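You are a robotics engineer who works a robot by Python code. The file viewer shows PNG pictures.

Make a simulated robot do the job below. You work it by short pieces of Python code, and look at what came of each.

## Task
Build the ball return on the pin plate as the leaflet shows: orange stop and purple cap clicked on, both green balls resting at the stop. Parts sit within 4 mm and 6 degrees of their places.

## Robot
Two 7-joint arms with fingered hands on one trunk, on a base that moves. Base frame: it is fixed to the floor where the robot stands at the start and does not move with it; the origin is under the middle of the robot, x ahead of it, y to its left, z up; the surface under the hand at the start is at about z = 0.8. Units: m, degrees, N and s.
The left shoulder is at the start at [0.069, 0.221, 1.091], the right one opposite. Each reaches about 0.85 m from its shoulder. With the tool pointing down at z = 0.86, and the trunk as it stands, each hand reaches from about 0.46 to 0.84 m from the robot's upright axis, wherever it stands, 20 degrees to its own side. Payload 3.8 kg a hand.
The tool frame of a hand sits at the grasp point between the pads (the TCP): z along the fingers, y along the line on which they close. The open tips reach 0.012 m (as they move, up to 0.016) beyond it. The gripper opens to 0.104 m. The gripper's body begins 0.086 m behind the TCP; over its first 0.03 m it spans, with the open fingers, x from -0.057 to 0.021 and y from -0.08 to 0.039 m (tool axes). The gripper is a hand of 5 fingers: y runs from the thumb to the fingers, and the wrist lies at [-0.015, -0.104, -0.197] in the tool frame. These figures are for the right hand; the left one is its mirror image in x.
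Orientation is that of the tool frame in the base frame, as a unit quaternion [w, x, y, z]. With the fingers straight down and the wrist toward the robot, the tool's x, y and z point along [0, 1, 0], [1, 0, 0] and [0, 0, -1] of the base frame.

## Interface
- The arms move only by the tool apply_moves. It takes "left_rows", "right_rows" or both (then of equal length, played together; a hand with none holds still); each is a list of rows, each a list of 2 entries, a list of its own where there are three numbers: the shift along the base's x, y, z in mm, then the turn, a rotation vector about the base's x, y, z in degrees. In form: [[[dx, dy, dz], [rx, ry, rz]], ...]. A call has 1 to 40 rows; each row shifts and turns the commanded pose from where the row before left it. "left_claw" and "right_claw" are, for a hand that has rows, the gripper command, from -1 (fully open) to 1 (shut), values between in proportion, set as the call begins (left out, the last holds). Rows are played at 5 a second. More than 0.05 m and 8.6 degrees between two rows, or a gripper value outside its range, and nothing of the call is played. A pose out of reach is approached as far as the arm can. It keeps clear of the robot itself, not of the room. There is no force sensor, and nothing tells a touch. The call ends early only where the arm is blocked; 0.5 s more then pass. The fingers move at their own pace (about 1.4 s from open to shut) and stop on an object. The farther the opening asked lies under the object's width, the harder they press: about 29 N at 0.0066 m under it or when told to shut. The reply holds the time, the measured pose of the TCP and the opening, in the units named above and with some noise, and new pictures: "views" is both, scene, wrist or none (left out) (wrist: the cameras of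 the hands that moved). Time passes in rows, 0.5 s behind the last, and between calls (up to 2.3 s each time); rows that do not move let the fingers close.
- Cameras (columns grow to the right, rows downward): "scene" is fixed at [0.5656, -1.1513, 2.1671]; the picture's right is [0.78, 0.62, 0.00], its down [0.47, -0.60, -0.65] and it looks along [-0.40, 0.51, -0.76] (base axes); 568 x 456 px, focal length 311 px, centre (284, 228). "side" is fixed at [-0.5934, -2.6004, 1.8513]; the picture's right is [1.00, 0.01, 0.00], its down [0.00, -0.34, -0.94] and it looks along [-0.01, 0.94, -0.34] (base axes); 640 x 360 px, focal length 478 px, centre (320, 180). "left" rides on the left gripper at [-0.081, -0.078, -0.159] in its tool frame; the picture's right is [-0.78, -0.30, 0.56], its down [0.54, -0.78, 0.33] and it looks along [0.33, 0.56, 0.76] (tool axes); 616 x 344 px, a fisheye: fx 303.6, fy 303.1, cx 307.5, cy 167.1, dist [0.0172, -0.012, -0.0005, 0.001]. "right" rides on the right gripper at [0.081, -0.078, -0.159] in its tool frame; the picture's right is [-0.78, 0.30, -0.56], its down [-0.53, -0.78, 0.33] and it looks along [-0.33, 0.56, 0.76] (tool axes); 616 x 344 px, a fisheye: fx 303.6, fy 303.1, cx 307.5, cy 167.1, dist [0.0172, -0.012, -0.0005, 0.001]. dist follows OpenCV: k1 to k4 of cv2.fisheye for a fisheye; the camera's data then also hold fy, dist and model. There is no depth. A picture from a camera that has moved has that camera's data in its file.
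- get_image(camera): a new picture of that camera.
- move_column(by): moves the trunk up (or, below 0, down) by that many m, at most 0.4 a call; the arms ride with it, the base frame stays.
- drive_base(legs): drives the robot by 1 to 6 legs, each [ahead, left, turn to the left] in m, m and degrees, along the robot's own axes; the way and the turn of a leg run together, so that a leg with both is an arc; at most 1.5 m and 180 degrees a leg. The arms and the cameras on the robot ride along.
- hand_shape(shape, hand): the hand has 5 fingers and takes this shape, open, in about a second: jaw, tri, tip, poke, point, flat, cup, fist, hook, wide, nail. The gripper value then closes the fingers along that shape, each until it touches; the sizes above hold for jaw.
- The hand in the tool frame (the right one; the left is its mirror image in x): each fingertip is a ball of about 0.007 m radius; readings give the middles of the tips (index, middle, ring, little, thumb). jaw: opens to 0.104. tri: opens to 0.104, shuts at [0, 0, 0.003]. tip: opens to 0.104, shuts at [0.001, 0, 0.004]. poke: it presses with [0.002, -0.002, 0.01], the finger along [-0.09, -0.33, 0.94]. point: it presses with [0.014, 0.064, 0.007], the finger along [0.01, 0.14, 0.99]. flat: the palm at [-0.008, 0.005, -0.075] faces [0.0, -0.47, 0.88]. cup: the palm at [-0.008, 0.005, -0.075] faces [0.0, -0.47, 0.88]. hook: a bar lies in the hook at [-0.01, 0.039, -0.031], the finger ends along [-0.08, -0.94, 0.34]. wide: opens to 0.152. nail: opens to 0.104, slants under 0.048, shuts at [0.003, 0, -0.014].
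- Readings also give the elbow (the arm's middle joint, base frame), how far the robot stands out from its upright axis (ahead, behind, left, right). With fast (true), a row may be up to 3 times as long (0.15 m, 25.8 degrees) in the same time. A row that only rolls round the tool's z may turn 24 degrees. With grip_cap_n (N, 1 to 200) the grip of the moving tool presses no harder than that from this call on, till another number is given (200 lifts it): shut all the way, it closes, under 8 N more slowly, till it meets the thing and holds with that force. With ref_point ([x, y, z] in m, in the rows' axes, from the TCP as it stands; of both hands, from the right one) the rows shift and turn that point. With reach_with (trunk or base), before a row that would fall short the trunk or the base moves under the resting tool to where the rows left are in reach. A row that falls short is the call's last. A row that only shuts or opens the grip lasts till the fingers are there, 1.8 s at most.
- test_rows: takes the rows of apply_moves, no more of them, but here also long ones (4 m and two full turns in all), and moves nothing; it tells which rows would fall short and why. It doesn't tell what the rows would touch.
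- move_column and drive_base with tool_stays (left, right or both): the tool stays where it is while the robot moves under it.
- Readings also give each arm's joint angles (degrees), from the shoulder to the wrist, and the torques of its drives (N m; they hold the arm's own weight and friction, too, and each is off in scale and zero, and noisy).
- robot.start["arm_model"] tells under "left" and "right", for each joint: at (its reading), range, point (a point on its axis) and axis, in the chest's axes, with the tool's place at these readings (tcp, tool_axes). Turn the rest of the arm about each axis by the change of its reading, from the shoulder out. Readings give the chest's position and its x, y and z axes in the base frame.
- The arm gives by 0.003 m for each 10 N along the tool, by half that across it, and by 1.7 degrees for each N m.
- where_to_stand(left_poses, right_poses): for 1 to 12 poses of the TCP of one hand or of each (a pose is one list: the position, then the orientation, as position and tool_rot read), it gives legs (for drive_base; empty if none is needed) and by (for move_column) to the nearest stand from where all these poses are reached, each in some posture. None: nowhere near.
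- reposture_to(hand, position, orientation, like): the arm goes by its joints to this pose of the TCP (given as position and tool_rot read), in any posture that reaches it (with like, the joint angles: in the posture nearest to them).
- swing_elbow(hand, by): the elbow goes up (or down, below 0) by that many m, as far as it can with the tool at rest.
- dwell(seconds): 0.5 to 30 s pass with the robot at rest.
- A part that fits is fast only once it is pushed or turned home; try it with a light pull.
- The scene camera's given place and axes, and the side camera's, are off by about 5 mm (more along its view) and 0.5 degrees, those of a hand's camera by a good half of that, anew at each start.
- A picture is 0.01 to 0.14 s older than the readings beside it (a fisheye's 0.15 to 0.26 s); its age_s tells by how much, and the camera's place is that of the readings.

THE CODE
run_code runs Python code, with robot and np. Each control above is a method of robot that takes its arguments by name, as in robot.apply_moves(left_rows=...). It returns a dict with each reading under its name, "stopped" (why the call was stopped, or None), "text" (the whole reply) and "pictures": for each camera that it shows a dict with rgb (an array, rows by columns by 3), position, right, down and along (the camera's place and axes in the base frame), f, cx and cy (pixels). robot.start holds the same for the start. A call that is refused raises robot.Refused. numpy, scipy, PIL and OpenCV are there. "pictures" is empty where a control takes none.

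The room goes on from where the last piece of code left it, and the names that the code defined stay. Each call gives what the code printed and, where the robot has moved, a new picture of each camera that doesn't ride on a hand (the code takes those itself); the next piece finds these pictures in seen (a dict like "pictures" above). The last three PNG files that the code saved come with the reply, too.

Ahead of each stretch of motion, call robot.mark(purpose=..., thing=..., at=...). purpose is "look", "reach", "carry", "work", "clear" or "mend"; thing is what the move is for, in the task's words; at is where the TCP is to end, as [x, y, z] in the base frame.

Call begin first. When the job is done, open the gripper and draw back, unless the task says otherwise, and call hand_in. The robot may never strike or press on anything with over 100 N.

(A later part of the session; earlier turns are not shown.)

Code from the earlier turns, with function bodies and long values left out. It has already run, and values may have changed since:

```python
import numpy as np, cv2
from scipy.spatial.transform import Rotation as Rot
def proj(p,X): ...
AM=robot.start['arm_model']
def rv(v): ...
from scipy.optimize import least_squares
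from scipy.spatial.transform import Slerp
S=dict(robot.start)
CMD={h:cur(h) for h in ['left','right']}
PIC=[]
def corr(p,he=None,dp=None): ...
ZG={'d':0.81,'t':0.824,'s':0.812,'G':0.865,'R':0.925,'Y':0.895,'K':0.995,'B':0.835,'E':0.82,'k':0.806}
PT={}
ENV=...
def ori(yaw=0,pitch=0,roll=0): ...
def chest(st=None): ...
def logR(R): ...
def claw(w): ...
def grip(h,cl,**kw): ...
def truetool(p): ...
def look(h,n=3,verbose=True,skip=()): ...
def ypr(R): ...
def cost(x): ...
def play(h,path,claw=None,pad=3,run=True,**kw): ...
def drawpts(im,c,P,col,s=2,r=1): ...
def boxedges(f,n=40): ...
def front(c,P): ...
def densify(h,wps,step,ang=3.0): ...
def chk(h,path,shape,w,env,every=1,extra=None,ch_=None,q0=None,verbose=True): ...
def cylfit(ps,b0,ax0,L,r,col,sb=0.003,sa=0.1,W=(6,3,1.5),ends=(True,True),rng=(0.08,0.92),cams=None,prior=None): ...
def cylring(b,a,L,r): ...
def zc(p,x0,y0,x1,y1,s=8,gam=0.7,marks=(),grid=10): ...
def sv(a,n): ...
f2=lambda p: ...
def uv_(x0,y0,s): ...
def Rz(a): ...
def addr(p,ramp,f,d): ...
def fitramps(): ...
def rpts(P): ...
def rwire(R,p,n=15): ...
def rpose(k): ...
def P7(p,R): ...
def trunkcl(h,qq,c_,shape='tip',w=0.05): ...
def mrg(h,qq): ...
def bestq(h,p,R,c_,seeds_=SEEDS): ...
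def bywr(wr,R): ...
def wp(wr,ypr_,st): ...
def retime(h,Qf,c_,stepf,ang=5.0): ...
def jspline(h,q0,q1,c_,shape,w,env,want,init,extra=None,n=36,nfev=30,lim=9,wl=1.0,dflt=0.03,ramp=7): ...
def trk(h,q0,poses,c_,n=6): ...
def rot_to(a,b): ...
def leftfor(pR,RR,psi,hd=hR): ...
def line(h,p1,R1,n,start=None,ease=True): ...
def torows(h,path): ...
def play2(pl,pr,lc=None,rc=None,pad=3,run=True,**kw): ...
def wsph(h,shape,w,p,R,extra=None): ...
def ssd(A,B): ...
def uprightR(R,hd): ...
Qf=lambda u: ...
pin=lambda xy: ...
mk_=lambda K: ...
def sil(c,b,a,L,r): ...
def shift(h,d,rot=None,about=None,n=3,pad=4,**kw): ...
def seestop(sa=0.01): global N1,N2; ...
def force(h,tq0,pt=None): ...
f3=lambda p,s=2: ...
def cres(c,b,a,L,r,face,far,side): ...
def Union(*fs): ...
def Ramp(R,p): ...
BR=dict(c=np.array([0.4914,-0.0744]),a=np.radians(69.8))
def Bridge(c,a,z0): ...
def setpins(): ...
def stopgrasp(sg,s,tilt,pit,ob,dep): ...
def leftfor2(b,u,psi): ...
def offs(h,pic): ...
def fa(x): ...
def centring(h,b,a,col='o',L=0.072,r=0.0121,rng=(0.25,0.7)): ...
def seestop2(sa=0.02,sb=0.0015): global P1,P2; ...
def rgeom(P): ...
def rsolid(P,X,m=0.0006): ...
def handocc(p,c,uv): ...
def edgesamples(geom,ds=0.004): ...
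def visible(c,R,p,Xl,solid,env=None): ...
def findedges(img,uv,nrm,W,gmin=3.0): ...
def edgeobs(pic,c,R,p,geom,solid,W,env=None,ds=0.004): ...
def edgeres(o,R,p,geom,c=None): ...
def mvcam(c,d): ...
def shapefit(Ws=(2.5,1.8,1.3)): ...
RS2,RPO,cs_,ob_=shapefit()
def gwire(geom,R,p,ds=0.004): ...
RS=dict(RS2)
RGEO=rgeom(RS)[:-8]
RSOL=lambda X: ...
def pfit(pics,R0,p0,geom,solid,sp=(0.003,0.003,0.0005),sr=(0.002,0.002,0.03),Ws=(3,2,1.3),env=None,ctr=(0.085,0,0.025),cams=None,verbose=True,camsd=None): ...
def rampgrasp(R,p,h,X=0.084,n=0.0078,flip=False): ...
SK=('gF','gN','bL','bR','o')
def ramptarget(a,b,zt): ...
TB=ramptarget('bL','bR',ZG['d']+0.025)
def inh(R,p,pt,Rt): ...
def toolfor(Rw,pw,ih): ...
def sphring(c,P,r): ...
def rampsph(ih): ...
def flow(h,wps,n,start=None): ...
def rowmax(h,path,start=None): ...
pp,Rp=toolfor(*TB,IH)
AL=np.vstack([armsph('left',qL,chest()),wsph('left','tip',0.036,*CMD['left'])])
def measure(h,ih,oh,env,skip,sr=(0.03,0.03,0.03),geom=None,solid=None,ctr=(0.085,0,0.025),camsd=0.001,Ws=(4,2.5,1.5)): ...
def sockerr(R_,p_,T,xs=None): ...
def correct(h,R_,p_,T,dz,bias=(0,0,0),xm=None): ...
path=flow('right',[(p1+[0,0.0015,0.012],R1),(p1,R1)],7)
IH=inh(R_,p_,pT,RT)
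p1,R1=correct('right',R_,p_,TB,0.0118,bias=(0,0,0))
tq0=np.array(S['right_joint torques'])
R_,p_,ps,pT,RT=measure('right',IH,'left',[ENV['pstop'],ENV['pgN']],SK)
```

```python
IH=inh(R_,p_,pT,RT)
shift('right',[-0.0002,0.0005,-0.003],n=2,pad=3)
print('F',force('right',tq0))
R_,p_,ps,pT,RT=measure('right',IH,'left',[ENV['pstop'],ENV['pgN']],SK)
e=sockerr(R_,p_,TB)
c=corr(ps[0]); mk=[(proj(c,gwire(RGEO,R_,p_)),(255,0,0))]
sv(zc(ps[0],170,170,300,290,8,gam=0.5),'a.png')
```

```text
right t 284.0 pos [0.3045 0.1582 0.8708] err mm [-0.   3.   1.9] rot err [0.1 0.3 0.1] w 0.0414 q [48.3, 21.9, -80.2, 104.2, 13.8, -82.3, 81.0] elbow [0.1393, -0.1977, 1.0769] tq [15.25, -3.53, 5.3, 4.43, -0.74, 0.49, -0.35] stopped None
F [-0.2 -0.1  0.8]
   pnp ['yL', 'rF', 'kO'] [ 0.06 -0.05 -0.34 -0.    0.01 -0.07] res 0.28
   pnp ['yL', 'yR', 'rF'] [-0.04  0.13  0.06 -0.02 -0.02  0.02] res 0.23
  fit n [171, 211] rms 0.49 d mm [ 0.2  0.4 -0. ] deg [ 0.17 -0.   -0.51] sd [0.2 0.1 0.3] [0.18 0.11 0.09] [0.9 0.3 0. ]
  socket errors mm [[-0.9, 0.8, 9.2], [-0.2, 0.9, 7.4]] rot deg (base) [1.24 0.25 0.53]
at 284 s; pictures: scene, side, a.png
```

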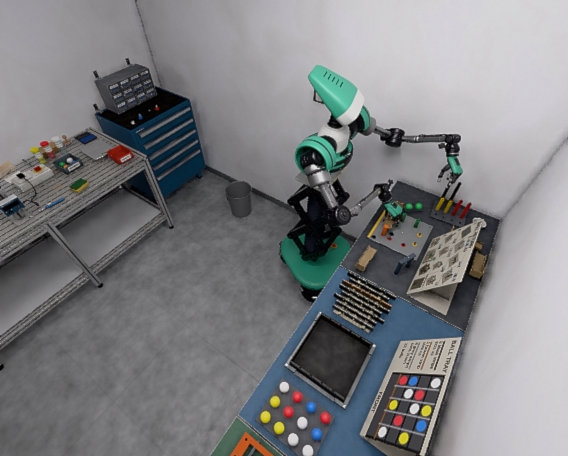

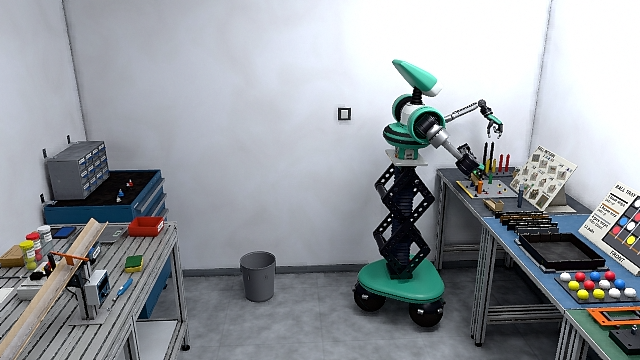

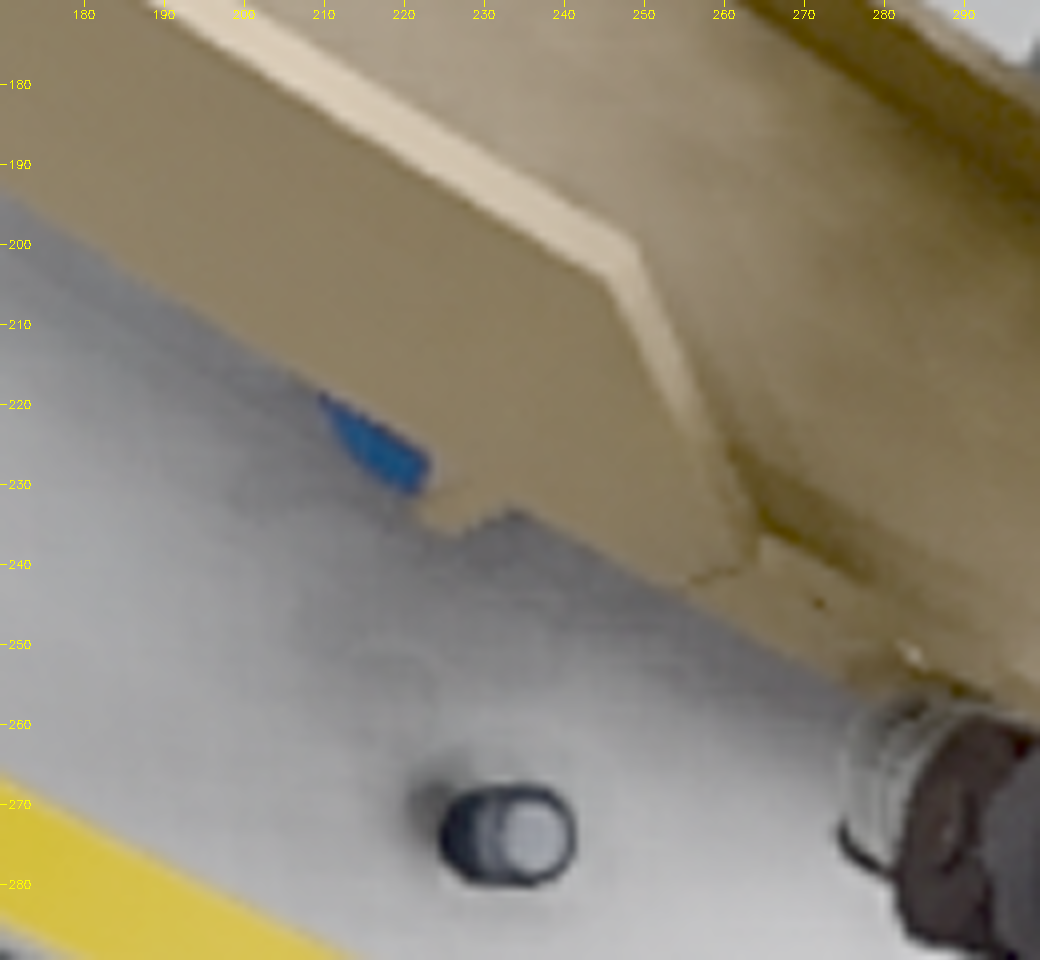

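```python
IH=inh(R_,p_,pT,RT)
robot.mark(purpose='work',thing='press the ramp home on the blue posts',at=(CMD['right'][0]-[0,0,0.011]).tolist())
shift('right',[0.0,-0.0007,-0.011],rot=[-0.9,0,0],n=5,pad=3)
print('F',force('right',tq0))
R_,p_,ps,pT,RT=measure('right',IH,'left',[ENV['pstop'],ENV['pgN']],SK)
e=sockerr(R_,p_,TB)
```

```text
Traceback (most recent call last):
  File "code199", line 3, in <module>
    shift('right',[0.0,-0.0007,-0.011],rot=[-0.9,0,0],n=5,pad=3)
    ~~~~~^^^^^^^^^^^^^^^^^^^^^^^^^^^^^^^^^^^^^^^^^^^^^^^^^^^^^^^
  File "code148", line 5, in shift
    return play(h,line(h,ab+Q@(p-ab)+np.array(d),Q@R,n,ease=False),pad=pad,**kw)
                  ~~~~^^^^^^^^^^^^^^^^^^^^^^^^^^^^^^^^^^^^^^^^^^^^
  File "code139", line 2, in line
    p,R=start or CMD[h]; sl=Slerp([0,1],Rot.from_matrix([R,R1])); u=np.arange(1,n+1)/n
                                        ~~~~~~~~~~~~~~~^^^^^^^^
ValueError: setting an array element with a sequence. The requested array has an inhomogeneous shape after 2 dimensions. The detected shape was (2, 3) + inhomogeneous part.
at 284 s; pictures: none, as the robot has not moved
```

```python
shift('right',[0.0,-0.0007,-0.011],rot=rv([-0.9,0,0]),n=5,pad=3)
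print('F',force('right',tq0))
R_,p_,ps,pT,RT=measure('right',IH,'left',[ENV['pstop'],ENV['pgN']],SK)
e=sockerr(R_,p_,TB)
```

```text
right t 285.7 pos [0.3054 0.1574 0.862 ] err mm [0.9 2.9 4.1] rot err [ 0.1  0.4 -0.1] w 0.0415 q [48.8, 21.3, -81.6, 102.5, 13.7, -81.8, 81.6] elbow [0.1407, -0.1956, 1.0781] tq [13.56, -3.94, 5.06, 4.76, -0.35, 0.66, -0.31] stopped None
F [ 1.1 -1.1  2.2]
   pnp ['yL', 'kO'] [-0.24 -0.18  0.4   0.03 -0.06 -0.05] res 0.35
   pnp ['yL', 'yR', 'rF', 'rN'] [-0.02  0.12 -0.01 -0.02 -0.    0.05] res 0.28
  fit n [170, 222] rms 0.52 d mm [ 0.2 -0.2  0.2] deg [-0.15 -0.22 -0.11] sd [0.1 0.1 0.3] [0.19 0.11 0.08] [ 0.6 -0.   0.2]
  socket errors mm [[-0.0, -0.1, 0.1], [0.5, -0.1, -0.4]] rot deg (base) [0.36 0.02 0.37]
at 286 s; pictures: scene, side
```

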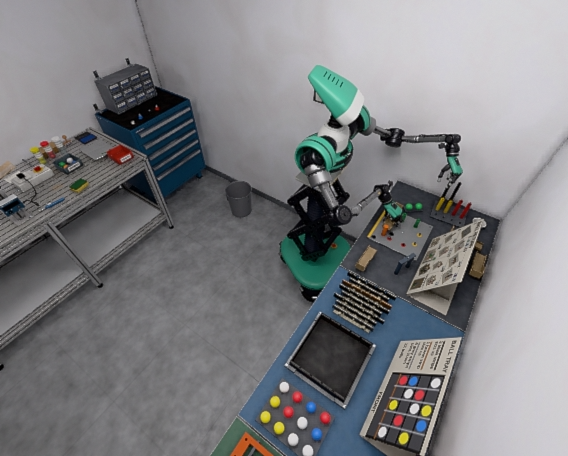

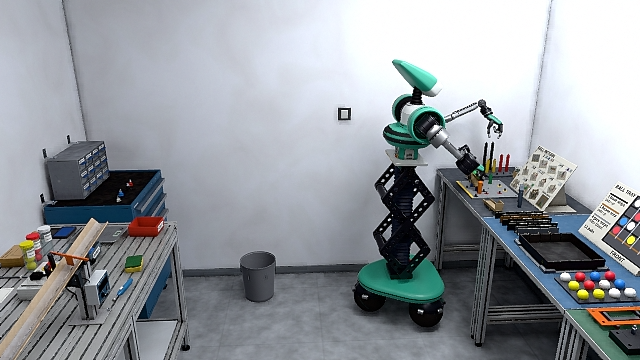

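```python
RPO['blue']=TB; ENV['rblue']=Ramp(*TB); ENV.pop('rampC',None)
pgB=np.r_[BR['c'],0.9035]; RgB=ori(69.8-90,0,0)
cB=(np.array(PT['brF'])+np.array(PT['brN']))/2; ppB=np.r_[cB,0.913]; RpB=ori(94.2,0,0)
env={k:ENV[k] for k in ['rampD','leaflet','pstop','pgF','pgN','rblue']}
p0,R0_=CMD['right']
path=densify('right',[(p0+[0,0,0.07],R0_),(pgB+[0,0,0.04],RgB),(pgB,RgB),(pgB+[-0.01,0,0.09],RgB),(ppB+[0,0,0.1],RpB),(ppB,RpB)],0.03,8)
ok,CL,q=chk('right',path,'tri',0.036,env,every=2); print(ok,trunkcl('right',q,chest()),mrg('right',q),AM['right']['range'])
```

```text
0 True [ 50.  22. -80. 105.  15. -84.  81.] [0.3045 0.1545 0.8812] {'rblue': 5}
2 True [ 53.  22. -77. 110.  19. -90.  79.] [0.3045 0.1545 0.9279] {}
4 True [ 54.  28. -74. 109.  21. -88.  78.] [0.3419 0.1087 0.931 ] {}
6 True [ 54.  33. -71. 107.  24. -86.  77.] [0.3793 0.0629 0.9341] {}
8 True [ 55.  36. -68. 102.  26. -84.  75.] [0.4167 0.0172 0.9372] {}
10 True [ 57.  38. -66.  96.  28. -81.  73.] [ 0.454  -0.0286  0.9404] {}
12 True [ 58.  39. -64.  88.  30. -78.  71.] [ 0.4914 -0.0744  0.9435] {}
14 True [ 56.  37. -66.  85.  27. -74.  73.] [ 0.4914 -0.0744  0.9035] {}
16 True [ 58.  40. -64.  90.  30. -79.  71.] [ 0.4864 -0.0744  0.9485] {}
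18 True [ 61.  41. -62.  94.  33. -85.  70.] [ 0.4814 -0.0744  0.9935] {}
20 True [ 60.  44. -63. 101.  37. -79.  61.] [ 0.4574 -0.0414  0.9961] {}
22 True [ 60.  45. -63. 105.  42. -73.  50.] [ 0.4335 -0.0084  0.9987] {}
24 True [ 60.  45. -64. 108.  48. -68.  38.] [0.4095 0.0246 1.0013] {}
26 True [ 61.  44. -65. 108.  56. -64.  24.] [0.3856 0.0575 1.0039] {}
28 True [ 63.  41. -66. 107.  64. -63.  10.] [0.3616 0.0905 1.0065] {}
30 True [ 64.  37. -67. 105.  73. -63.  -5.] [0.3376 0.1235 1.0091] {}
32 True [ 65.  31. -68. 101.  81. -66. -20.] [0.3137 0.1565 1.0117] {}
34 True [ 64.  28. -70.  97.  83. -65. -29.] [0.3017 0.173  0.988 ] {}
36 True [ 60.  27. -72.  94.  81. -61. -32.] [0.3017 0.173  0.938 ] {}
37 True [ 58.  26. -74.  92.  80. -59. -34.] [0.3017 0.173  0.913 ] {'rblue': 12}
True 0.1701651109684169 49.426306490827756 [[-66.0, 170.0], [-23.0, 147.0], [-147.0, 147.0], [2.0, 144.0], [-164.0, 164.0], [-115.0, 115.0], [-172.0, 172.0]]
at 286 s; pictures: none, as the robot has not moved
```

```python
def boxedges(lo,hi):
    lo=np.array(lo,float); hi=np.array(hi,float); E=[]
    for ax in range(3):
        o=[a for a in range(3) if a!=ax]
        for i in (0,1):
            for j in (0,1):
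                a=lo.copy(); a[o[0]]=(lo,hi)[i][o[0]]; a[o[1]]=(lo,hi)[j][o[1]]; b=a.copy(); b[ax]=hi[ax]; E.append([a,b])
    return E
def cyledges(o,xy,z0,z1,r,r1=None):
    """silhouette lines of upright cylinder seen from o (part frame)"""
    r1=r if r1 is None else r1
    d=o[:2]-xy; D=np.linalg.norm(d); d=d/D; n=np.array([-d[1],d[0]]); k=min(r/D,0.9); E=[]
    for s in (1,-1):
        e=k*d+s*np.sqrt(1-k*k)*n; E.append([np.r_[xy+r*e,z0],np.r_[xy+r1*e,z1]])
    return E
def ringedges(xy,z,r,n=10):
    t=np.linspace(0,2*np.pi,n+1); P=np.c_[xy[0]+r*np.cos(t),xy[1]+r*np.sin(t),np.full(n+1,z)]
    k=1/np.cos(np.pi/n)**0.67; P[:,:2]=xy+(P[:,:2]-xy)*k
    return [[P[i],P[i+1]] for i in range(n)]
BS=dict(hl=0.05,hw=0.01,zt=0.105,zb=0.095,r=0.01,s=0.04)
def bgeom(o,B=None):
    B=B or BS; E=boxedges([-B['hl'],-B['hw'],B['zb']],[B['hl'],B['hw'],B['zt']])
    for s in (1,-1): E+=cyledges(o,np.array([s*B['s'],0]),0.002,B['zb']-0.003,B['r'])+ringedges(np.array([s*B['s'],0]),0,B['r'],16)
    return np.array(E)
def bsolid(X,B=None):
    B=B or BS; e=0.0004
    return ((np.abs(X[...,0])<B['hl']-e)&(np.abs(X[...,1])<B['hw']-e)&(X[...,2]>B['zb']+e)&(X[...,2]<B['zt']-e))|((np.hypot(np.abs(X[...,0])-B['s'],X[...,1])<B['r']-e)&(X[...,2]>e)&(X[...,2]<B['zb']))|((np.hypot(X[...,0],X[...,1])<0.0045)&(X[...,2]>B['zt'])&(X[...,2]<B['zt']+0.012))
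def gfit(pics,R0,p0,gf,solid,sp=(0.003,)*3,sr=(0.03,)*3,Ws=(4,2.5,1.5),env=None,ctr=(0,0,0.05),camsd=None,shape=None,keys=(),verbose=True,envs=None):
    cams=[corr(p) if 'raw' not in p else p for p in pics]; ctr=np.array(ctr,float); nc=len(pics)-1 if camsd else 0; nk=len(keys); x=np.zeros(6+3*nc+nk)
    def un(x):
        R=Rot.from_rotvec(x[3:6]).as_matrix()@R0; return R,p0+R0@ctr+x[:3]-R@ctr
    cm=lambda x,i:cams[i] if (i==0 or not nc) else mvcam(cams[i],np.r_[x[3+3*i:6+3*i],0,0,0])
    sh=lambda x:None if not nk else {**shape,**{k:shape[k]+v for k,v in zip(keys,x[6+3*nc:])}}
    def G(x,i):
        R,p=un(x); return gf(R.T@(cm(x,i)['position']-p),sh(x))
    for W in Ws:
        ob=[edgeobs(p,cm(x,i),*un(x),G(x,i),lambda X:solid(X,sh(x)),W,envs[i] if envs else env,ds=0.003) for i,p in enumerate(pics)]
        f=lambda x:np.concatenate([edgeres(o,*un(x),G(x,i),cm(x,i))/0.7 for i,o in enumerate(ob) if o is not None]+[x[:3]/np.array(sp),x[3:6]/np.array(sr),x[6:6+3*nc]/(camsd or 1),x[6+3*nc:]/0.003])
        r=least_squares(f,x,loss='soft_l1',x_scale=np.r_[[1e-3]*3,[0.01]*3,[1e-3]*(3*nc+nk)],max_nfev=15); x=r.x
    sd=np.sqrt(np.diag(np.linalg.inv(r.jac.T@r.jac)))
    if verbose: print('  fit n',[0 if o is None else len(o['I']) for o in ob],'rms %.2f'%(np.sqrt(np.mean(r.fun**2))*0.7),'d mm',(x[:3]*1000).round(1),'deg',np.degrees(x[3:6]).round(2),'sd',(sd[:3]*1000).round(1),np.degrees(sd[3:6]).round(2),(x[6:]*1000).round(1))
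    return (*un(x),ob,sh(x))
def overlay(p,R,pp,gf,box=None,s=6,solid=None,gam=0.7):
    c=corr(p) if 'raw' not in p else p; g=gf(R.T@(c['position']-pp),None); W=gwire(g,np.eye(3),np.zeros(3),0.003)
    if solid: W=W[visible(c,R,pp,W,solid)]
    uv=proj(c,W@R.T+pp)
    if box is None:
        lo=np.maximum(uv.min(0)-15,0).astype(int); hi=np.minimum(uv.max(0)+15,[c['rgb'].shape[1],c['rgb'].shape[0]]).astype(int); box=(*lo,*hi); s=int(np.clip(900//max(hi-lo),2,12))
    return zc(p,*box,s,gam=gam,marks=[(uv,(255,0,0))])
pcs=[PIC[107],PIC[109],PIC[110],PIC[111]]; print([(p['hand'],p['tcp'].round(3)) for p in pcs])
Rb,pb,ob,BS1=gfit(pcs,Rz(BR['a']),np.r_[BR['c'],0.8],bgeom,bsolid,sp=(0.003,0.003,0.0003),sr=(0.002,0.002,0.03),shape=BS,keys=list(BS),camsd=0.0005)
print(pb,np.degrees(np.arctan2(Rb[1,0],Rb[0,0])),BS1)
sv(overlay(PIC[107],Rb,pb,bgeom,solid=bsolid),'a.png'); sv(overlay(PIC[109],Rb,pb,bgeom,solid=bsolid),'b.png'); sv(overlay(PIC[110],Rb,pb,bgeom,solid=bsolid),'c.png')
```

```text
[('right', array([ 0.347, -0.123,  0.965])), ('right', array([ 0.406, -0.148,  0.863])), ('left', array([0.448, 0.333, 1.091])), ('right', array([ 0.411, -0.15 ,  0.826]))]
  fit n [271, 257, 263, 209] rms 0.31 d mm [-0.6 -0.1  0. ] deg [ 0.09 -0.05 -0.53] sd [0.2 0.1 0.3] [0.07 0.11 0.11] [ 0.3  0.2 -0.5 -1.1 -0.2  0.4  0.2 -0.  -0.2  0.4  0.3  0.5  0.1  0.2 -0.2]
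[ 0.4909 -0.0745  0.8   ] 69.27266958146127 {'hl': np.float64(0.050374830278406245), 'hw': np.float64(0.010276149860766887), 'zt': np.float64(0.10547700270485118), 'zb': np.float64(0.09513728894563662), 'r': np.float64(0.010153774140627554), 's': np.float64(0.03984706217370253)}
at 286 s; pictures: a.png, b.png, c.png
```

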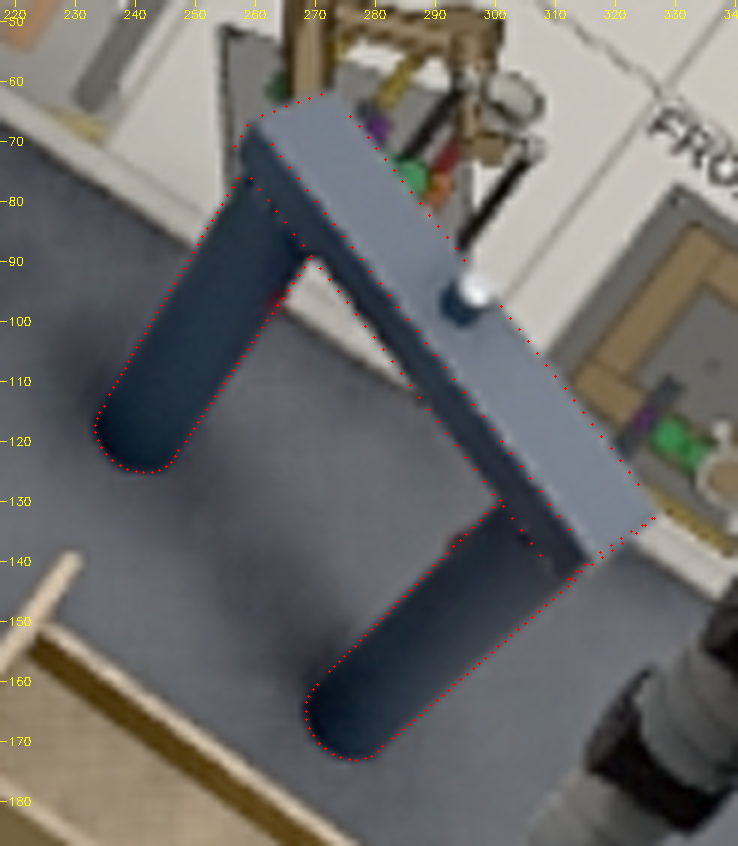

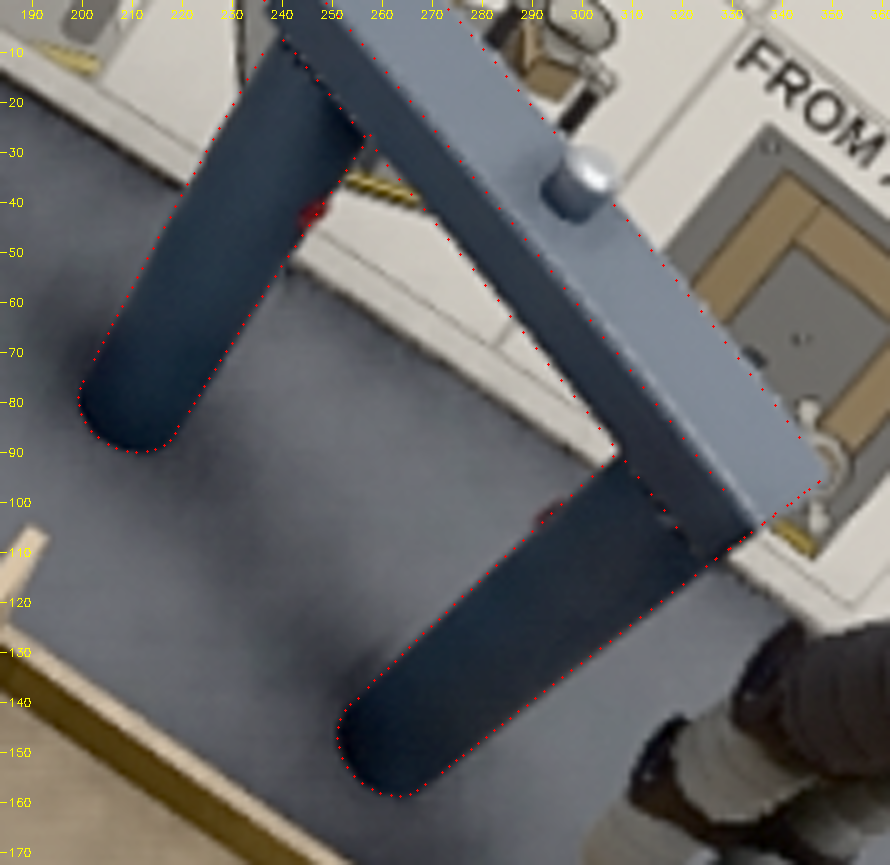

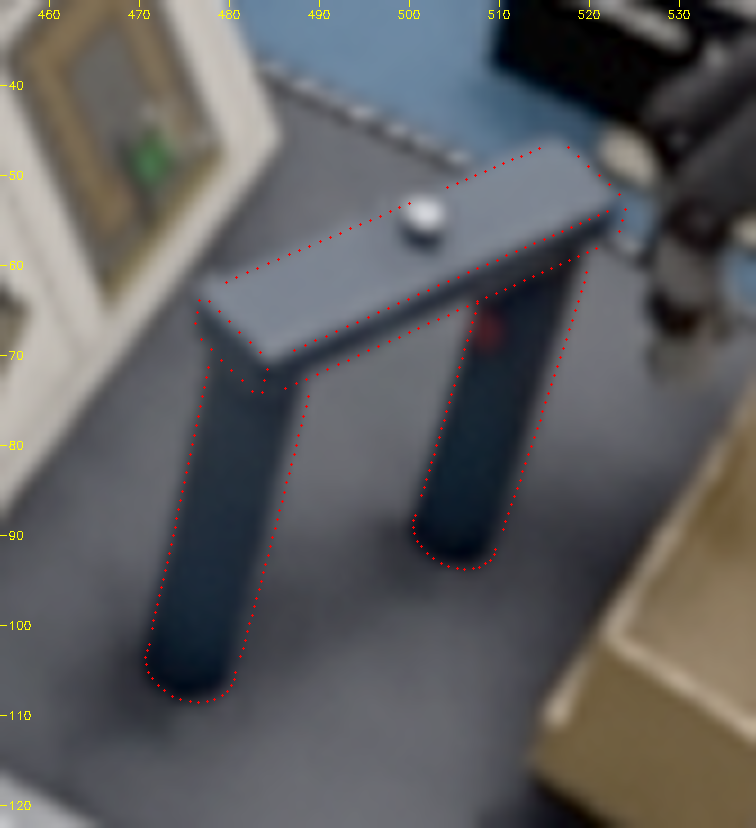

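```python
PS=dict(r=0.004,h=0.012)
def pgeom(o,P=None):
    P=P or PS; return np.array(cyledges(o,np.zeros(2),0.001,P['h']-0.001,P['r'])+ringedges(np.zeros(2),P['h'],P['r'],6))
def psolid(X,P=None):
    P=P or PS; return (np.hypot(X[...,0],X[...,1])<P['r']-0.0005)&(X[...,2]>0)&(X[...,2]<P['h']-0.0005)
for i in range(100,len(PIC)):
    p=PIC[i]; c=corr(p); print(i,p['hand'],p['tcp'].round(3),[(n,proj(c,[*PT[n],0.815]).round().tolist()) for n in('brF','brN')],'dp' in p)
tiles=[]
for n,ids in (('brF',[107,108,110,114]),('brN',[108,110,113,115,117])):
    row=[]
    for i in ids:
        c=corr(PIC[i]); uv=proj(c,[*PT[n],0.815]).astype(int)
        g=pgeom(c['position']-np.r_[PT[n],ZG['d']]); W=gwire(g,np.eye(3),np.r_[PT[n],ZG['d']],0.003)
        if 15<=uv[0]<600 and 15<=uv[1]<329: row.append(zc(PIC[i],uv[0]-15,uv[1]-15,uv[0]+15,uv[1]+15,8,marks=[(proj(c,W),(255,0,0))],grid=0))
    row+=[np.zeros((240,240,3),np.uint8)]*(5-len(row)); tiles.append(np.hstack(row))
sv(np.vstack(tiles),'a.png')
```

```text
100 right [ 0.347 -0.122  0.966] [('brF', [37.0, 101.0]), ('brN', [-6.0, 152.0])] True
101 left [0.309 0.075 0.873] [('brF', [264.0, 322.0]), ('brN', [330.0, 380.0])] True
102 right [ 0.347 -0.122  0.966] [('brF', [37.0, 101.0]), ('brN', [-6.0, 152.0])] True
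103 right [ 0.347 -0.122  0.966] [('brF', [38.0, 102.0]), ('brN', [-5.0, 153.0])] False
104 left [0.31  0.072 0.874] [('brF', [265.0, 323.0]), ('brN', [331.0, 380.0])] True
105 right [ 0.346 -0.123  0.966] [('brF', [36.0, 101.0]), ('brN', [-7.0, 153.0])] True
106 right [ 0.347 -0.123  0.965] [('brF', [36.0, 101.0]), ('brN', [-7.0, 153.0])] True
107 right [ 0.347 -0.123  0.965] [('brF', [36.0, 101.0]), ('brN', [-7.0, 153.0])] True
108 left [0.449 0.333 1.091] [('brF', [483.0, 244.0]), ('brN', [523.0, 275.0])] True
109 right [ 0.406 -0.148  0.863] [('brF', [-69.0, 70.0]), ('brN', [-121.0, 150.0])] True
110 left [0.448 0.333 1.091] [('brF', [485.0, 244.0]), ('brN', [525.0, 275.0])] True
111 right [ 0.411 -0.15   0.826] [('brF', [-88.0, 45.0]), ('brN', [-149.0, 133.0])] True
112 right [ 0.411 -0.15   0.827] [('brF', [-88.0, 45.0]), ('brN', [-149.0, 133.0])] True
113 right [0.303 0.16  0.905] [('brF', [255.0, 196.0]), ('brN', [220.0, 274.0])] True
114 left [0.448 0.333 1.091] [('brF', [485.0, 244.0]), ('brN', [525.0, 275.0])] True
115 right [0.307 0.158 0.875] [('brF', [267.0, 191.0]), ('brN', [230.0, 278.0])] True
116 left [0.448 0.332 1.091] [('brF', [485.0, 244.0]), ('brN', [525.0, 275.0])] True
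117 right [0.306 0.157 0.873] [('brF', [269.0, 188.0]), ('brN', [230.0, 274.0])] True
118 left [0.448 0.332 1.091] [('brF', [485.0, 244.0]), ('brN', [525.0, 275.0])] True
119 right [0.304 0.157 0.869] [('brF', [272.0, 187.0]), ('brN', [233.0, 274.0])] True
120 left [0.448 0.332 1.091] [('brF', [485.0, 244.0]), ('brN', [525.0, 275.0])] True
121 right [0.305 0.157 0.861] [('brF', [275.0, 183.0]), ('brN', [235.0, 273.0])] True
122 left [0.448 0.332 1.091] [('brF', [485.0, 244.0]), ('brN', [525.0, 275.0])] True
at 286 s; pictures: a.png
```

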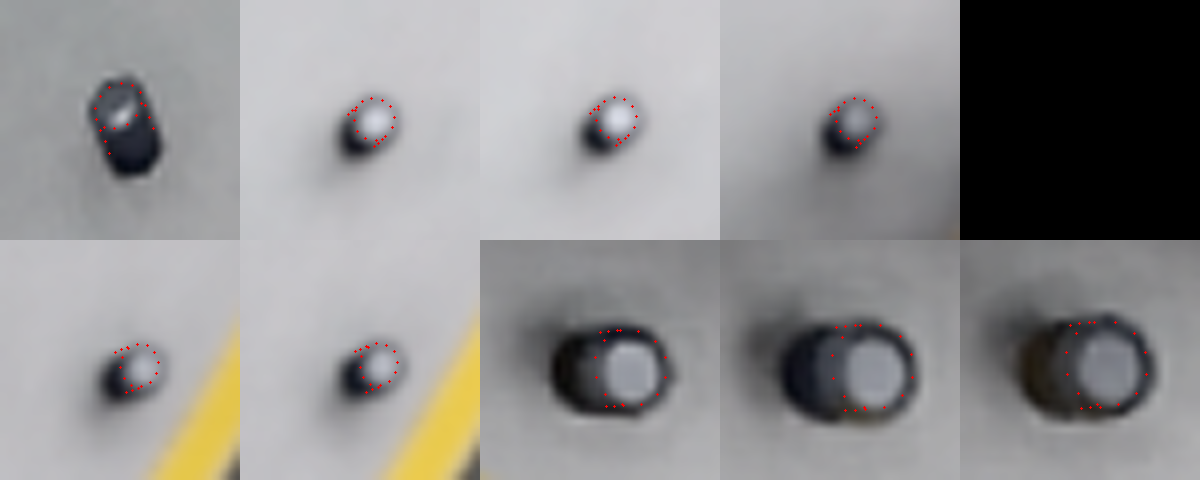

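```python
BRP=(Rb,pb); BS.update(zt=0.1053,hl=0.0502,hw=0.0101); aB=np.degrees(np.arctan2(Rb[1,0],Rb[0,0]))
BR=dict(c=pb[:2],a=np.radians(aB)); ENV['bridge']=Bridge(BR['c'],BR['a'],0.8)
RgB=ori(aB-90,0,0); pgB=np.r_[pb[:2],0.8+0.1003+0.0035]+RgB[:,1]*0.001
p0,R0_=CMD['right']
up=[(p0+[0,0,0.002],R0_)]*3+[(p0+[0,0,z],R0_) for z in (0.008,0.02,0.036,0.054)]
path=flow('right',[(p0+[0.03,-0.035,0.088],R0_),(pgB+[-0.03,0.03,0.052],RgB),(pgB+[0,0,0.03]-[0.0,0.001,0.001],RgB)],15,start=up[-1])
env={k:ENV[k] for k in ['bridge','leaflet','pstop','pgF','pgN','rblue']}
ok,CL,q=chk('right',up[3:]+path,'tri',0.064,env,verbose=False); print(ok,dict(zip(env,(CL.min(0)*1000).round())),rowmax('right',up+path))
if ok and CL.min()>0.003:
    robot.mark(purpose='clear',thing='ramp on the blue posts',at=up[-1][0].tolist())
    play('right',up,claw=claw(0.064),pad=0)
    robot.mark(purpose='reach',thing='bridge',at=pgB.tolist())
    play('right',path,claw=claw(0.04),pad=4)
    pr=look('right',skip=SK); pl=look('left',skip=SK)
    Rb,pb,ob,_=gfit([pr],*BRP,bgeom,bsolid,sp=(0.003,0.003,0.001),sr=(0.003,0.003,0.03))
    pT,RT=truetool(pr)[:2]; print('tcp in bridge frame',(Rb.T@(pT-pb)*1000).round(1),S['right_fingertips'])
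    R_,p_,ob=pfit([pl],*TB,RGEO,RSOL,sp=(0.002,)*3,sr=(0.02,)*3); sockerr(R_,p_,TB)
    sv(f3(pr,2),'a.png'); sv(f3(pl,2),'b.png')
```

```text
True {'bridge': np.float64(24.0), 'leaflet': np.float64(83.0), 'pstop': np.float64(33.0), 'pgF': np.float64(95.0), 'pgN': np.float64(58.0), 'rblue': np.float64(6.0)} (np.float64(0.0252), np.float64(3.1))
right t 287.6 pos [0.3057 0.1567 0.917 ] err mm [1.2 2.2 5.1] rot err [ 0.1  0.4 -0.1] w 0.0644 q [51.5, 21.8, -77.3, 108.5, 17.9, -88.6, 78.9] elbow [0.1514, -0.2014, 1.0907] tq [15.43, -3.86, 6.03, 3.7, -0.56, 0.39, -0.36] stopped None
right t 291.5 pos [ 0.4908 -0.0732  0.9339] err mm [-1.   2.6  1.1] rot err [ 0.3  0.2 -0.2] w 0.0389 q [56.9, 38.2, -63.7, 87.9, 28.3, -78.6, 71.8] elbow [0.1436, -0.2751, 1.1377] tq [18.61, 0.77, 6.11, 2.96, -0.65, 0.54, -0.37] stopped None
   pnp ['yR', 'rF'] [ 0.61  0.48  0.27 -0.02  0.08 -0.08] res 0.49
   pnp ['yL', 'yR', 'rF', 'rN', 'kI', 'kO'] [-0.12  0.2  -0.11 -0.03 -0.01  0.04] res 0.26
  fit n [189] rms 0.44 d mm [ 0.9  0.8 -0.2] deg [ 0.08  0.18 -0.05] sd [0.2 0.3 0.7] [0.13 0.14 0.18] []
tcp in bridge frame [  0.1   0.3 135.5] [[0.0086, 0.0272, 0.0038], [-0.0091, 0.0278, 0.0037], [-0.0253, -0.0073, -0.055], [-0.0362, -0.0081, -0.0622], [-0.0006, -0.0277, 0.0027]]
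  fit n [252] rms 0.56 d mm [-2.  -0.7 -1. ] deg [-0.38  7.22  0.88] sd [0.2 0.4 1.1] [0.28 0.48 0.12] []
  socket errors mm [[-5.4, -0.9, -0.7], [-4.2, -0.8, -1.0]] rot deg (base) [-0.38  7.22  0.88]
at 292 s; pictures: scene, side, a.png, b.png
```

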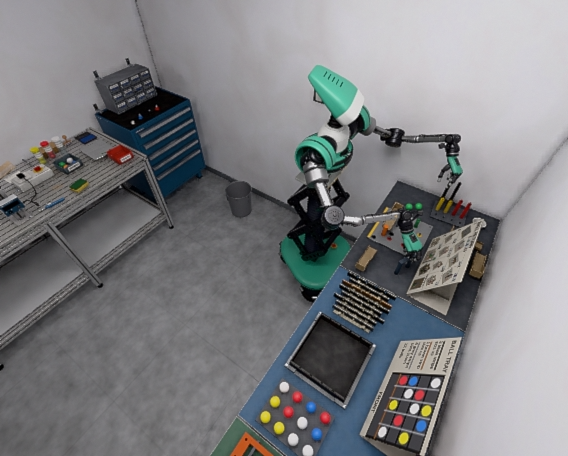

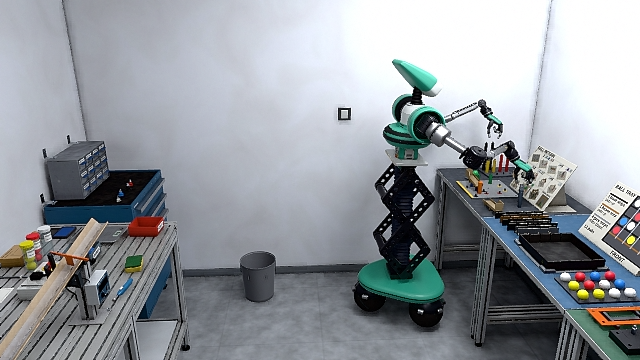

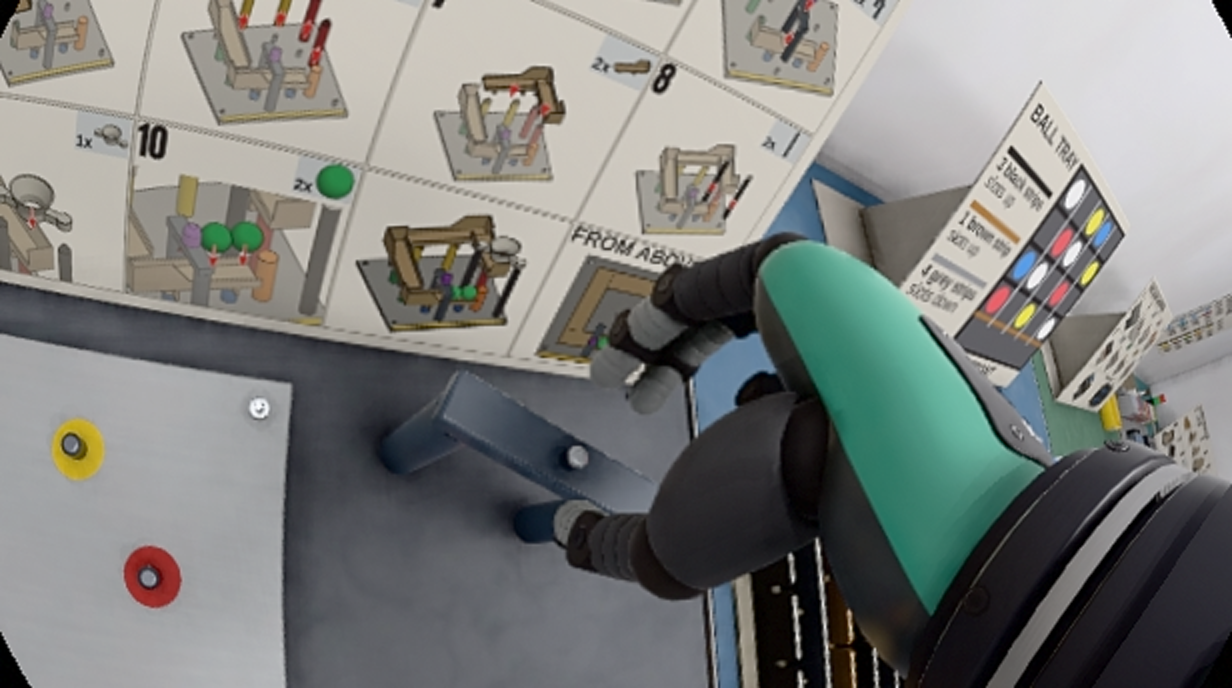

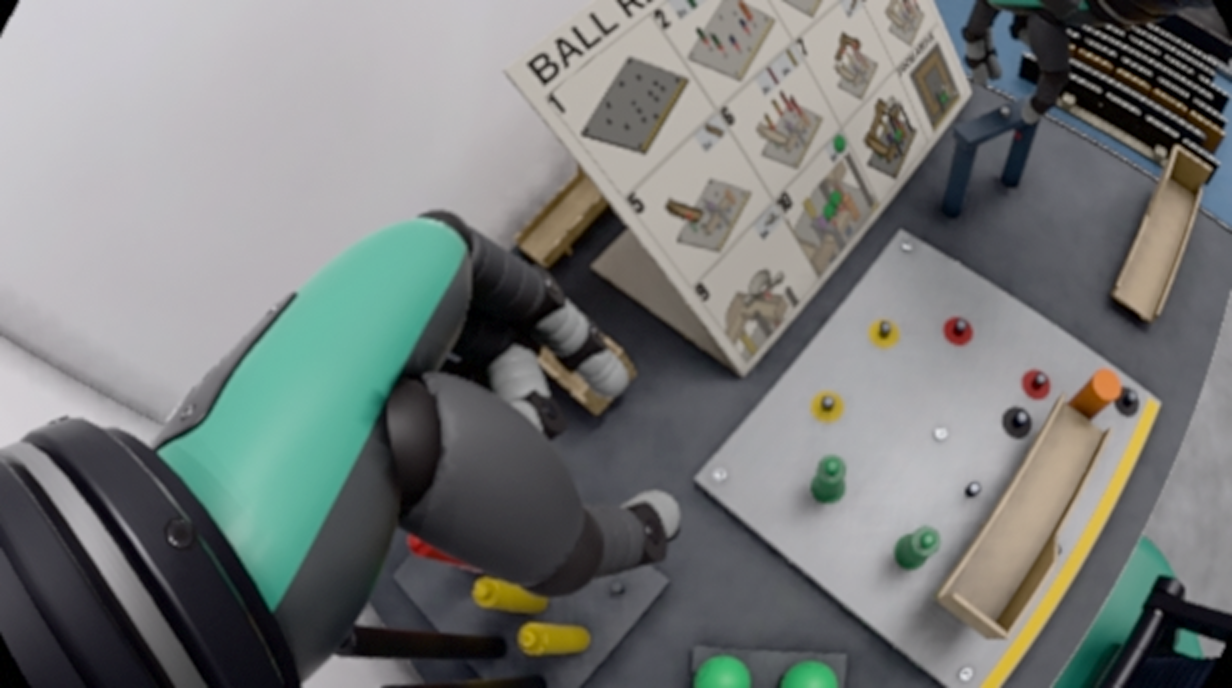

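```python
rg=lambda o,s=None:RGEO; rs=lambda X,s=None:RSOL(X)
a=overlay(pl,*TB,rg,solid=rs); b=overlay(pl,R_,p_,rg,solid=rs)
sv(a,'a.png'); sv(b,'b.png')
R_,p_,ob=pfit([pl],*TB,RGEO,RSOL,sp=(0.002,)*3,sr=(0.02,)*3,Ws=(1.5,1.2)); sockerr(R_,p_,TB)
```

```text
fit n [206] rms 0.39 d mm [-0.6 -0.5 -0.5] deg [ 0.26 -0.95 -0.12] sd [0.2 0.4 1. ] [0.25 0.65 0.16] []
  socket errors mm [[-0.1, -0.3, -0.4], [-0.3, -0.4, -0.7]] rot deg (base) [ 0.26 -0.95 -0.12]
at 292 s; pictures: a.png, b.png
```

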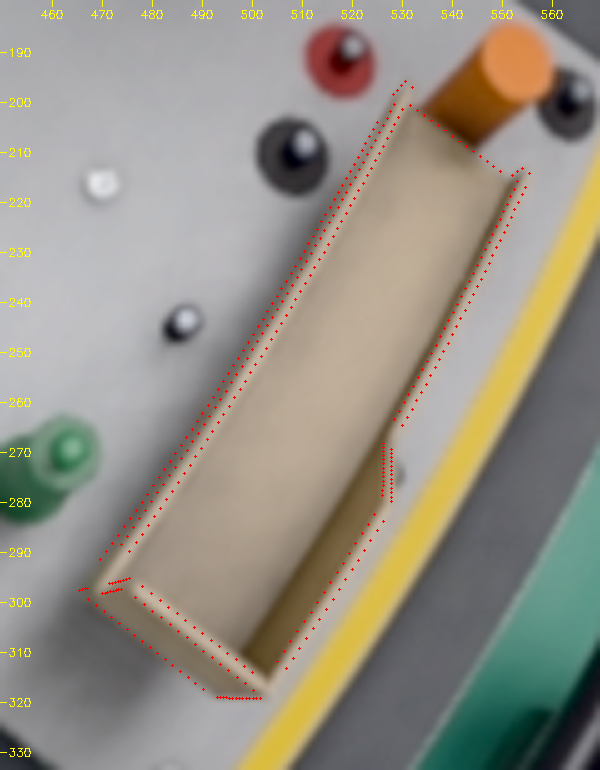

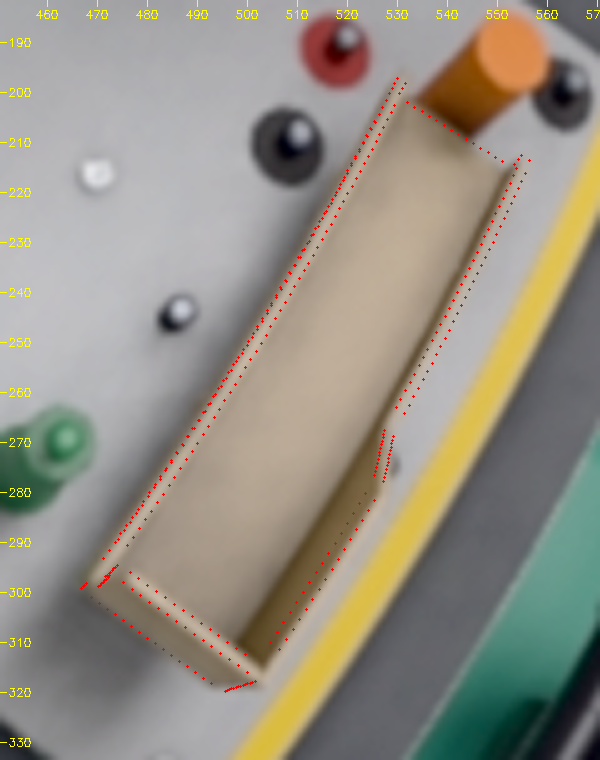

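```python
BRP2=(Rb,pb); p0,R0_=CMD['right']
play('right',line('right',p0+[0,0,-0.0312],R0_,5),pad=2)
pr=look('right',skip=SK)
Rb,pb,ob,_=gfit([pr],*BRP2,bgeom,bsolid,sp=(0.002,0.002,0.001),sr=(0.003,0.003,0.02),Ws=(3,2,1.3))
pT,RT=truetool(pr)[:2]; print('tcp in bridge frame',(Rb.T@(pT-pb)*1000).round(1),S['right_fingertips'])
sv(overlay(pr,Rb,pb,bgeom,solid=bsolid),'a.png')
```

```text
right t 293.0 pos [ 0.493  -0.0727  0.9022] err mm [1.2 3.1 0.6] rot err [ 0.3  0.2 -0.2] w 0.0389 q [54.5, 36.8, -64.6, 84.6, 25.9, -74.9, 72.8] elbow [0.1434, -0.2699, 1.1249] tq [17.55, 0.57, 6.33, 3.25, -0.7, 0.48, -0.26] stopped None
   pnp ['yR', 'rF'] [ 0.6  -0.31  0.47  0.02  0.11  0.03] res 0.51
  fit n [160] rms 0.45 d mm [-0.1  0.2 -0.3] deg [ 0.05 -0.11  0.  ] sd [0.2 0.2 0.6] [0.11 0.13 0.2 ] []
tcp in bridge frame [  0.6  -0.6 103.5] [[0.0086, 0.0272, 0.0038], [-0.0091, 0.0278, 0.0037], [-0.0253, -0.0073, -0.055], [-0.0362, -0.0081, -0.0622], [-0.0006, -0.0277, 0.0027]]
at 293 s; pictures: scene, side, a.png
```

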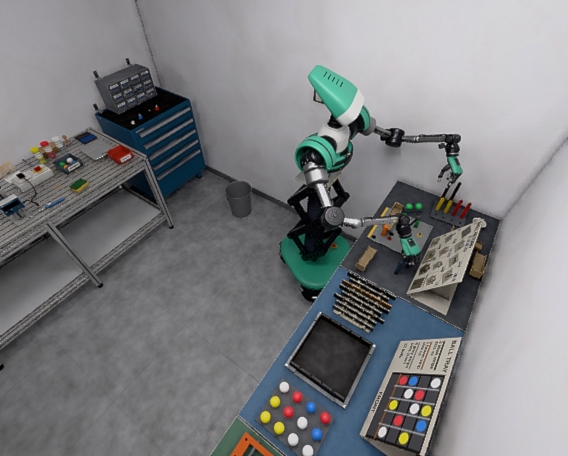

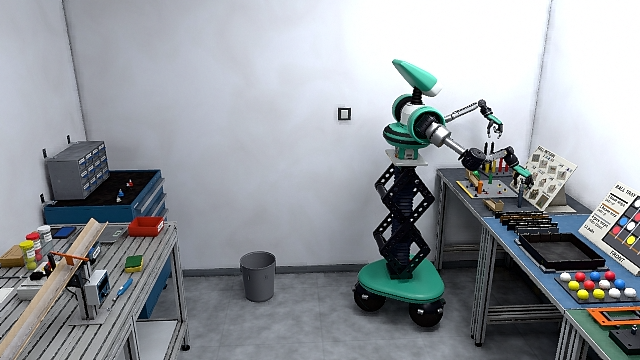

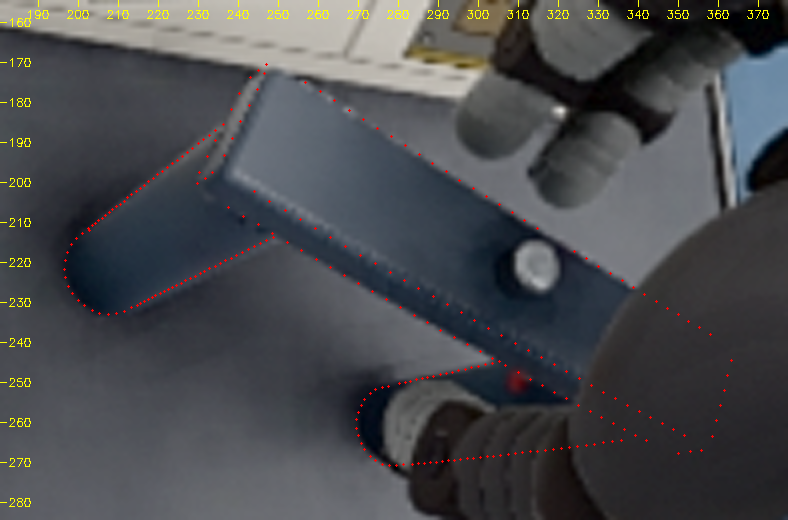

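```python
grip('right',claw(0.004),grip_cap_n=12)
pr=look('right',skip=SK)
Rb2,pb2,ob,_=gfit([pr],Rb,pb,bgeom,bsolid,sp=(0.002,0.002,0.001),sr=(0.03,0.03,0.03),Ws=(3,2,1.3))
pT,RT=truetool(pr)[:2]; print('tcp in bridge frame',(Rb2.T@(pT-pb2)*1000).round(1))
IH=inh(Rb2,pb2,pT,RT)
sv(overlay(pr,Rb2,pb2,bgeom,solid=bsolid),'a.png')
dB=np.array(PT['brN'])-np.array(PT['brF']); TBr=(Rz(np.radians(184.2)),np.r_[cB,ZG['d']]); print(np.degrees(np.arctan2(dB[1],dB[0])))
pp,Rp=toolfor(*TBr,IH); print(pp,ypr(Rp))
def bridgesph(ih):
    o=[[s*0.04,0,z,0.01] for s in(1,-1) for z in np.arange(0.008,0.1,0.006)]+[[x,0,0.1,0.01] for x in np.arange(-0.04,0.041,0.01)]
    o=np.array(o); return np.c_[o[:,:3]@ih[0].T+ih[1],o[:,3]]
p0,R0_=CMD['right']; off=np.array([0,0.002,0.002])
mid=lambda a,b,k:Slerp([0,1],Rot.from_matrix([a,b]))(k).as_matrix()
path=flow('right',[(p0+[-0.003,0.002,0.04],R0_),(p0+[-0.04,0.05,0.10],mid(R0_,Rp,0.3)),(pp+[0.04,-0.055,0.112],mid(R0_,Rp,0.85)),(pp+[0.0,-0.008,0.092]-off,Rp),(pp+[0,-0.003,0.045]-off,Rp)],34)
print(rowmax('right',path))
env={k:ENV[k] for k in ['leaflet','pstop','pgF','pgN','rblue','pins','rampD']}
ok,CL,q=chk('right',path,'tri',0.02,env,every=3,extra=bridgesph(IH)); print(ok,dict(zip(env,(CL.min(0)*1000).round())))
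print('hand-hand',min(ssd(AL,wsph('right','tri',0.02,*w_)) for w_ in path))
```

```text
grip 0.0163 [[0.0081, 0.0149, 0.0044], [-0.0079, 0.0143, 0.0044], [-0.0243, -0.0067, -0.061], [-0.0361, -0.008, -0.0664], [-0.0001, -0.0171, 0.0031]] None
   pnp ['yR', 'rF'] [ 0.36 -0.3   0.9   0.03  0.13  0.03] res 0.59
  fit n [153] rms 0.47 d mm [-1.   0.3  0.5] deg [0.02 0.43 0.53] sd [0.2 0.3 0.7] [0.16 0.16 0.21] []
tcp in bridge frame [  0.2  -1.4 102.4]
-175.81953803780823
[0.3014 0.1744 0.9119] [93.4706  0.4438 -0.0595]
(np.float64(0.0158), np.float64(5.1))
0 True [ 55.  37. -64.  85.  26. -75.  72.] [ 0.4914 -0.0757  0.9103] {}
3 True [ 57.  39. -63.  89.  29. -79.  70.] [ 0.4883 -0.0734  0.9441] {}
6 True [ 58.  43. -62.  95.  34. -76.  61.] [ 0.4796 -0.0633  0.9709] {}
9 True [ 59.  45. -61.  99.  41. -72.  50.] [ 0.4636 -0.0416  0.9933] {}
12 True [ 60.  47. -61. 103.  48. -68.  37.] [ 0.4435 -0.0149  1.0052] {}
15 True [ 61.  46. -62. 105.  56. -65.  24.] [0.4192 0.0178 1.0134] {}
18 True [ 62.  44. -63. 105.  65. -64.  10.] [0.3917 0.055  1.0196] {}
21 True [ 63.  40. -63. 104.  72. -64.  -3.] [0.3635 0.0919 1.0231] {}
24 True [ 64.  36. -65. 103.  78. -66. -15.] [0.3368 0.1246 1.0236] {}
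27 True [ 64.  31. -66. 102.  81. -67. -22.] [0.3075 0.1551 1.0125] {}
30 True [ 62.  29. -68.  99.  82. -66. -28.] [0.3014 0.1669 0.9902] {'rblue': 21}
33 True [ 59.  28. -70.  96.  80. -63. -31.] [0.3014 0.1694 0.9549] {'rblue': 6, 'pins': 29}
True {'leaflet': np.float64(47.0), 'pstop': np.float64(44.0), 'pgF': np.float64(94.0), 'pgN': np.float64(48.0), 'rblue': np.float64(6.0), 'pins': np.float64(29.0), 'rampD': np.float64(126.0)}
hand-hand 0.1512481536752401
at 295 s; pictures: scene, side, a.png
```

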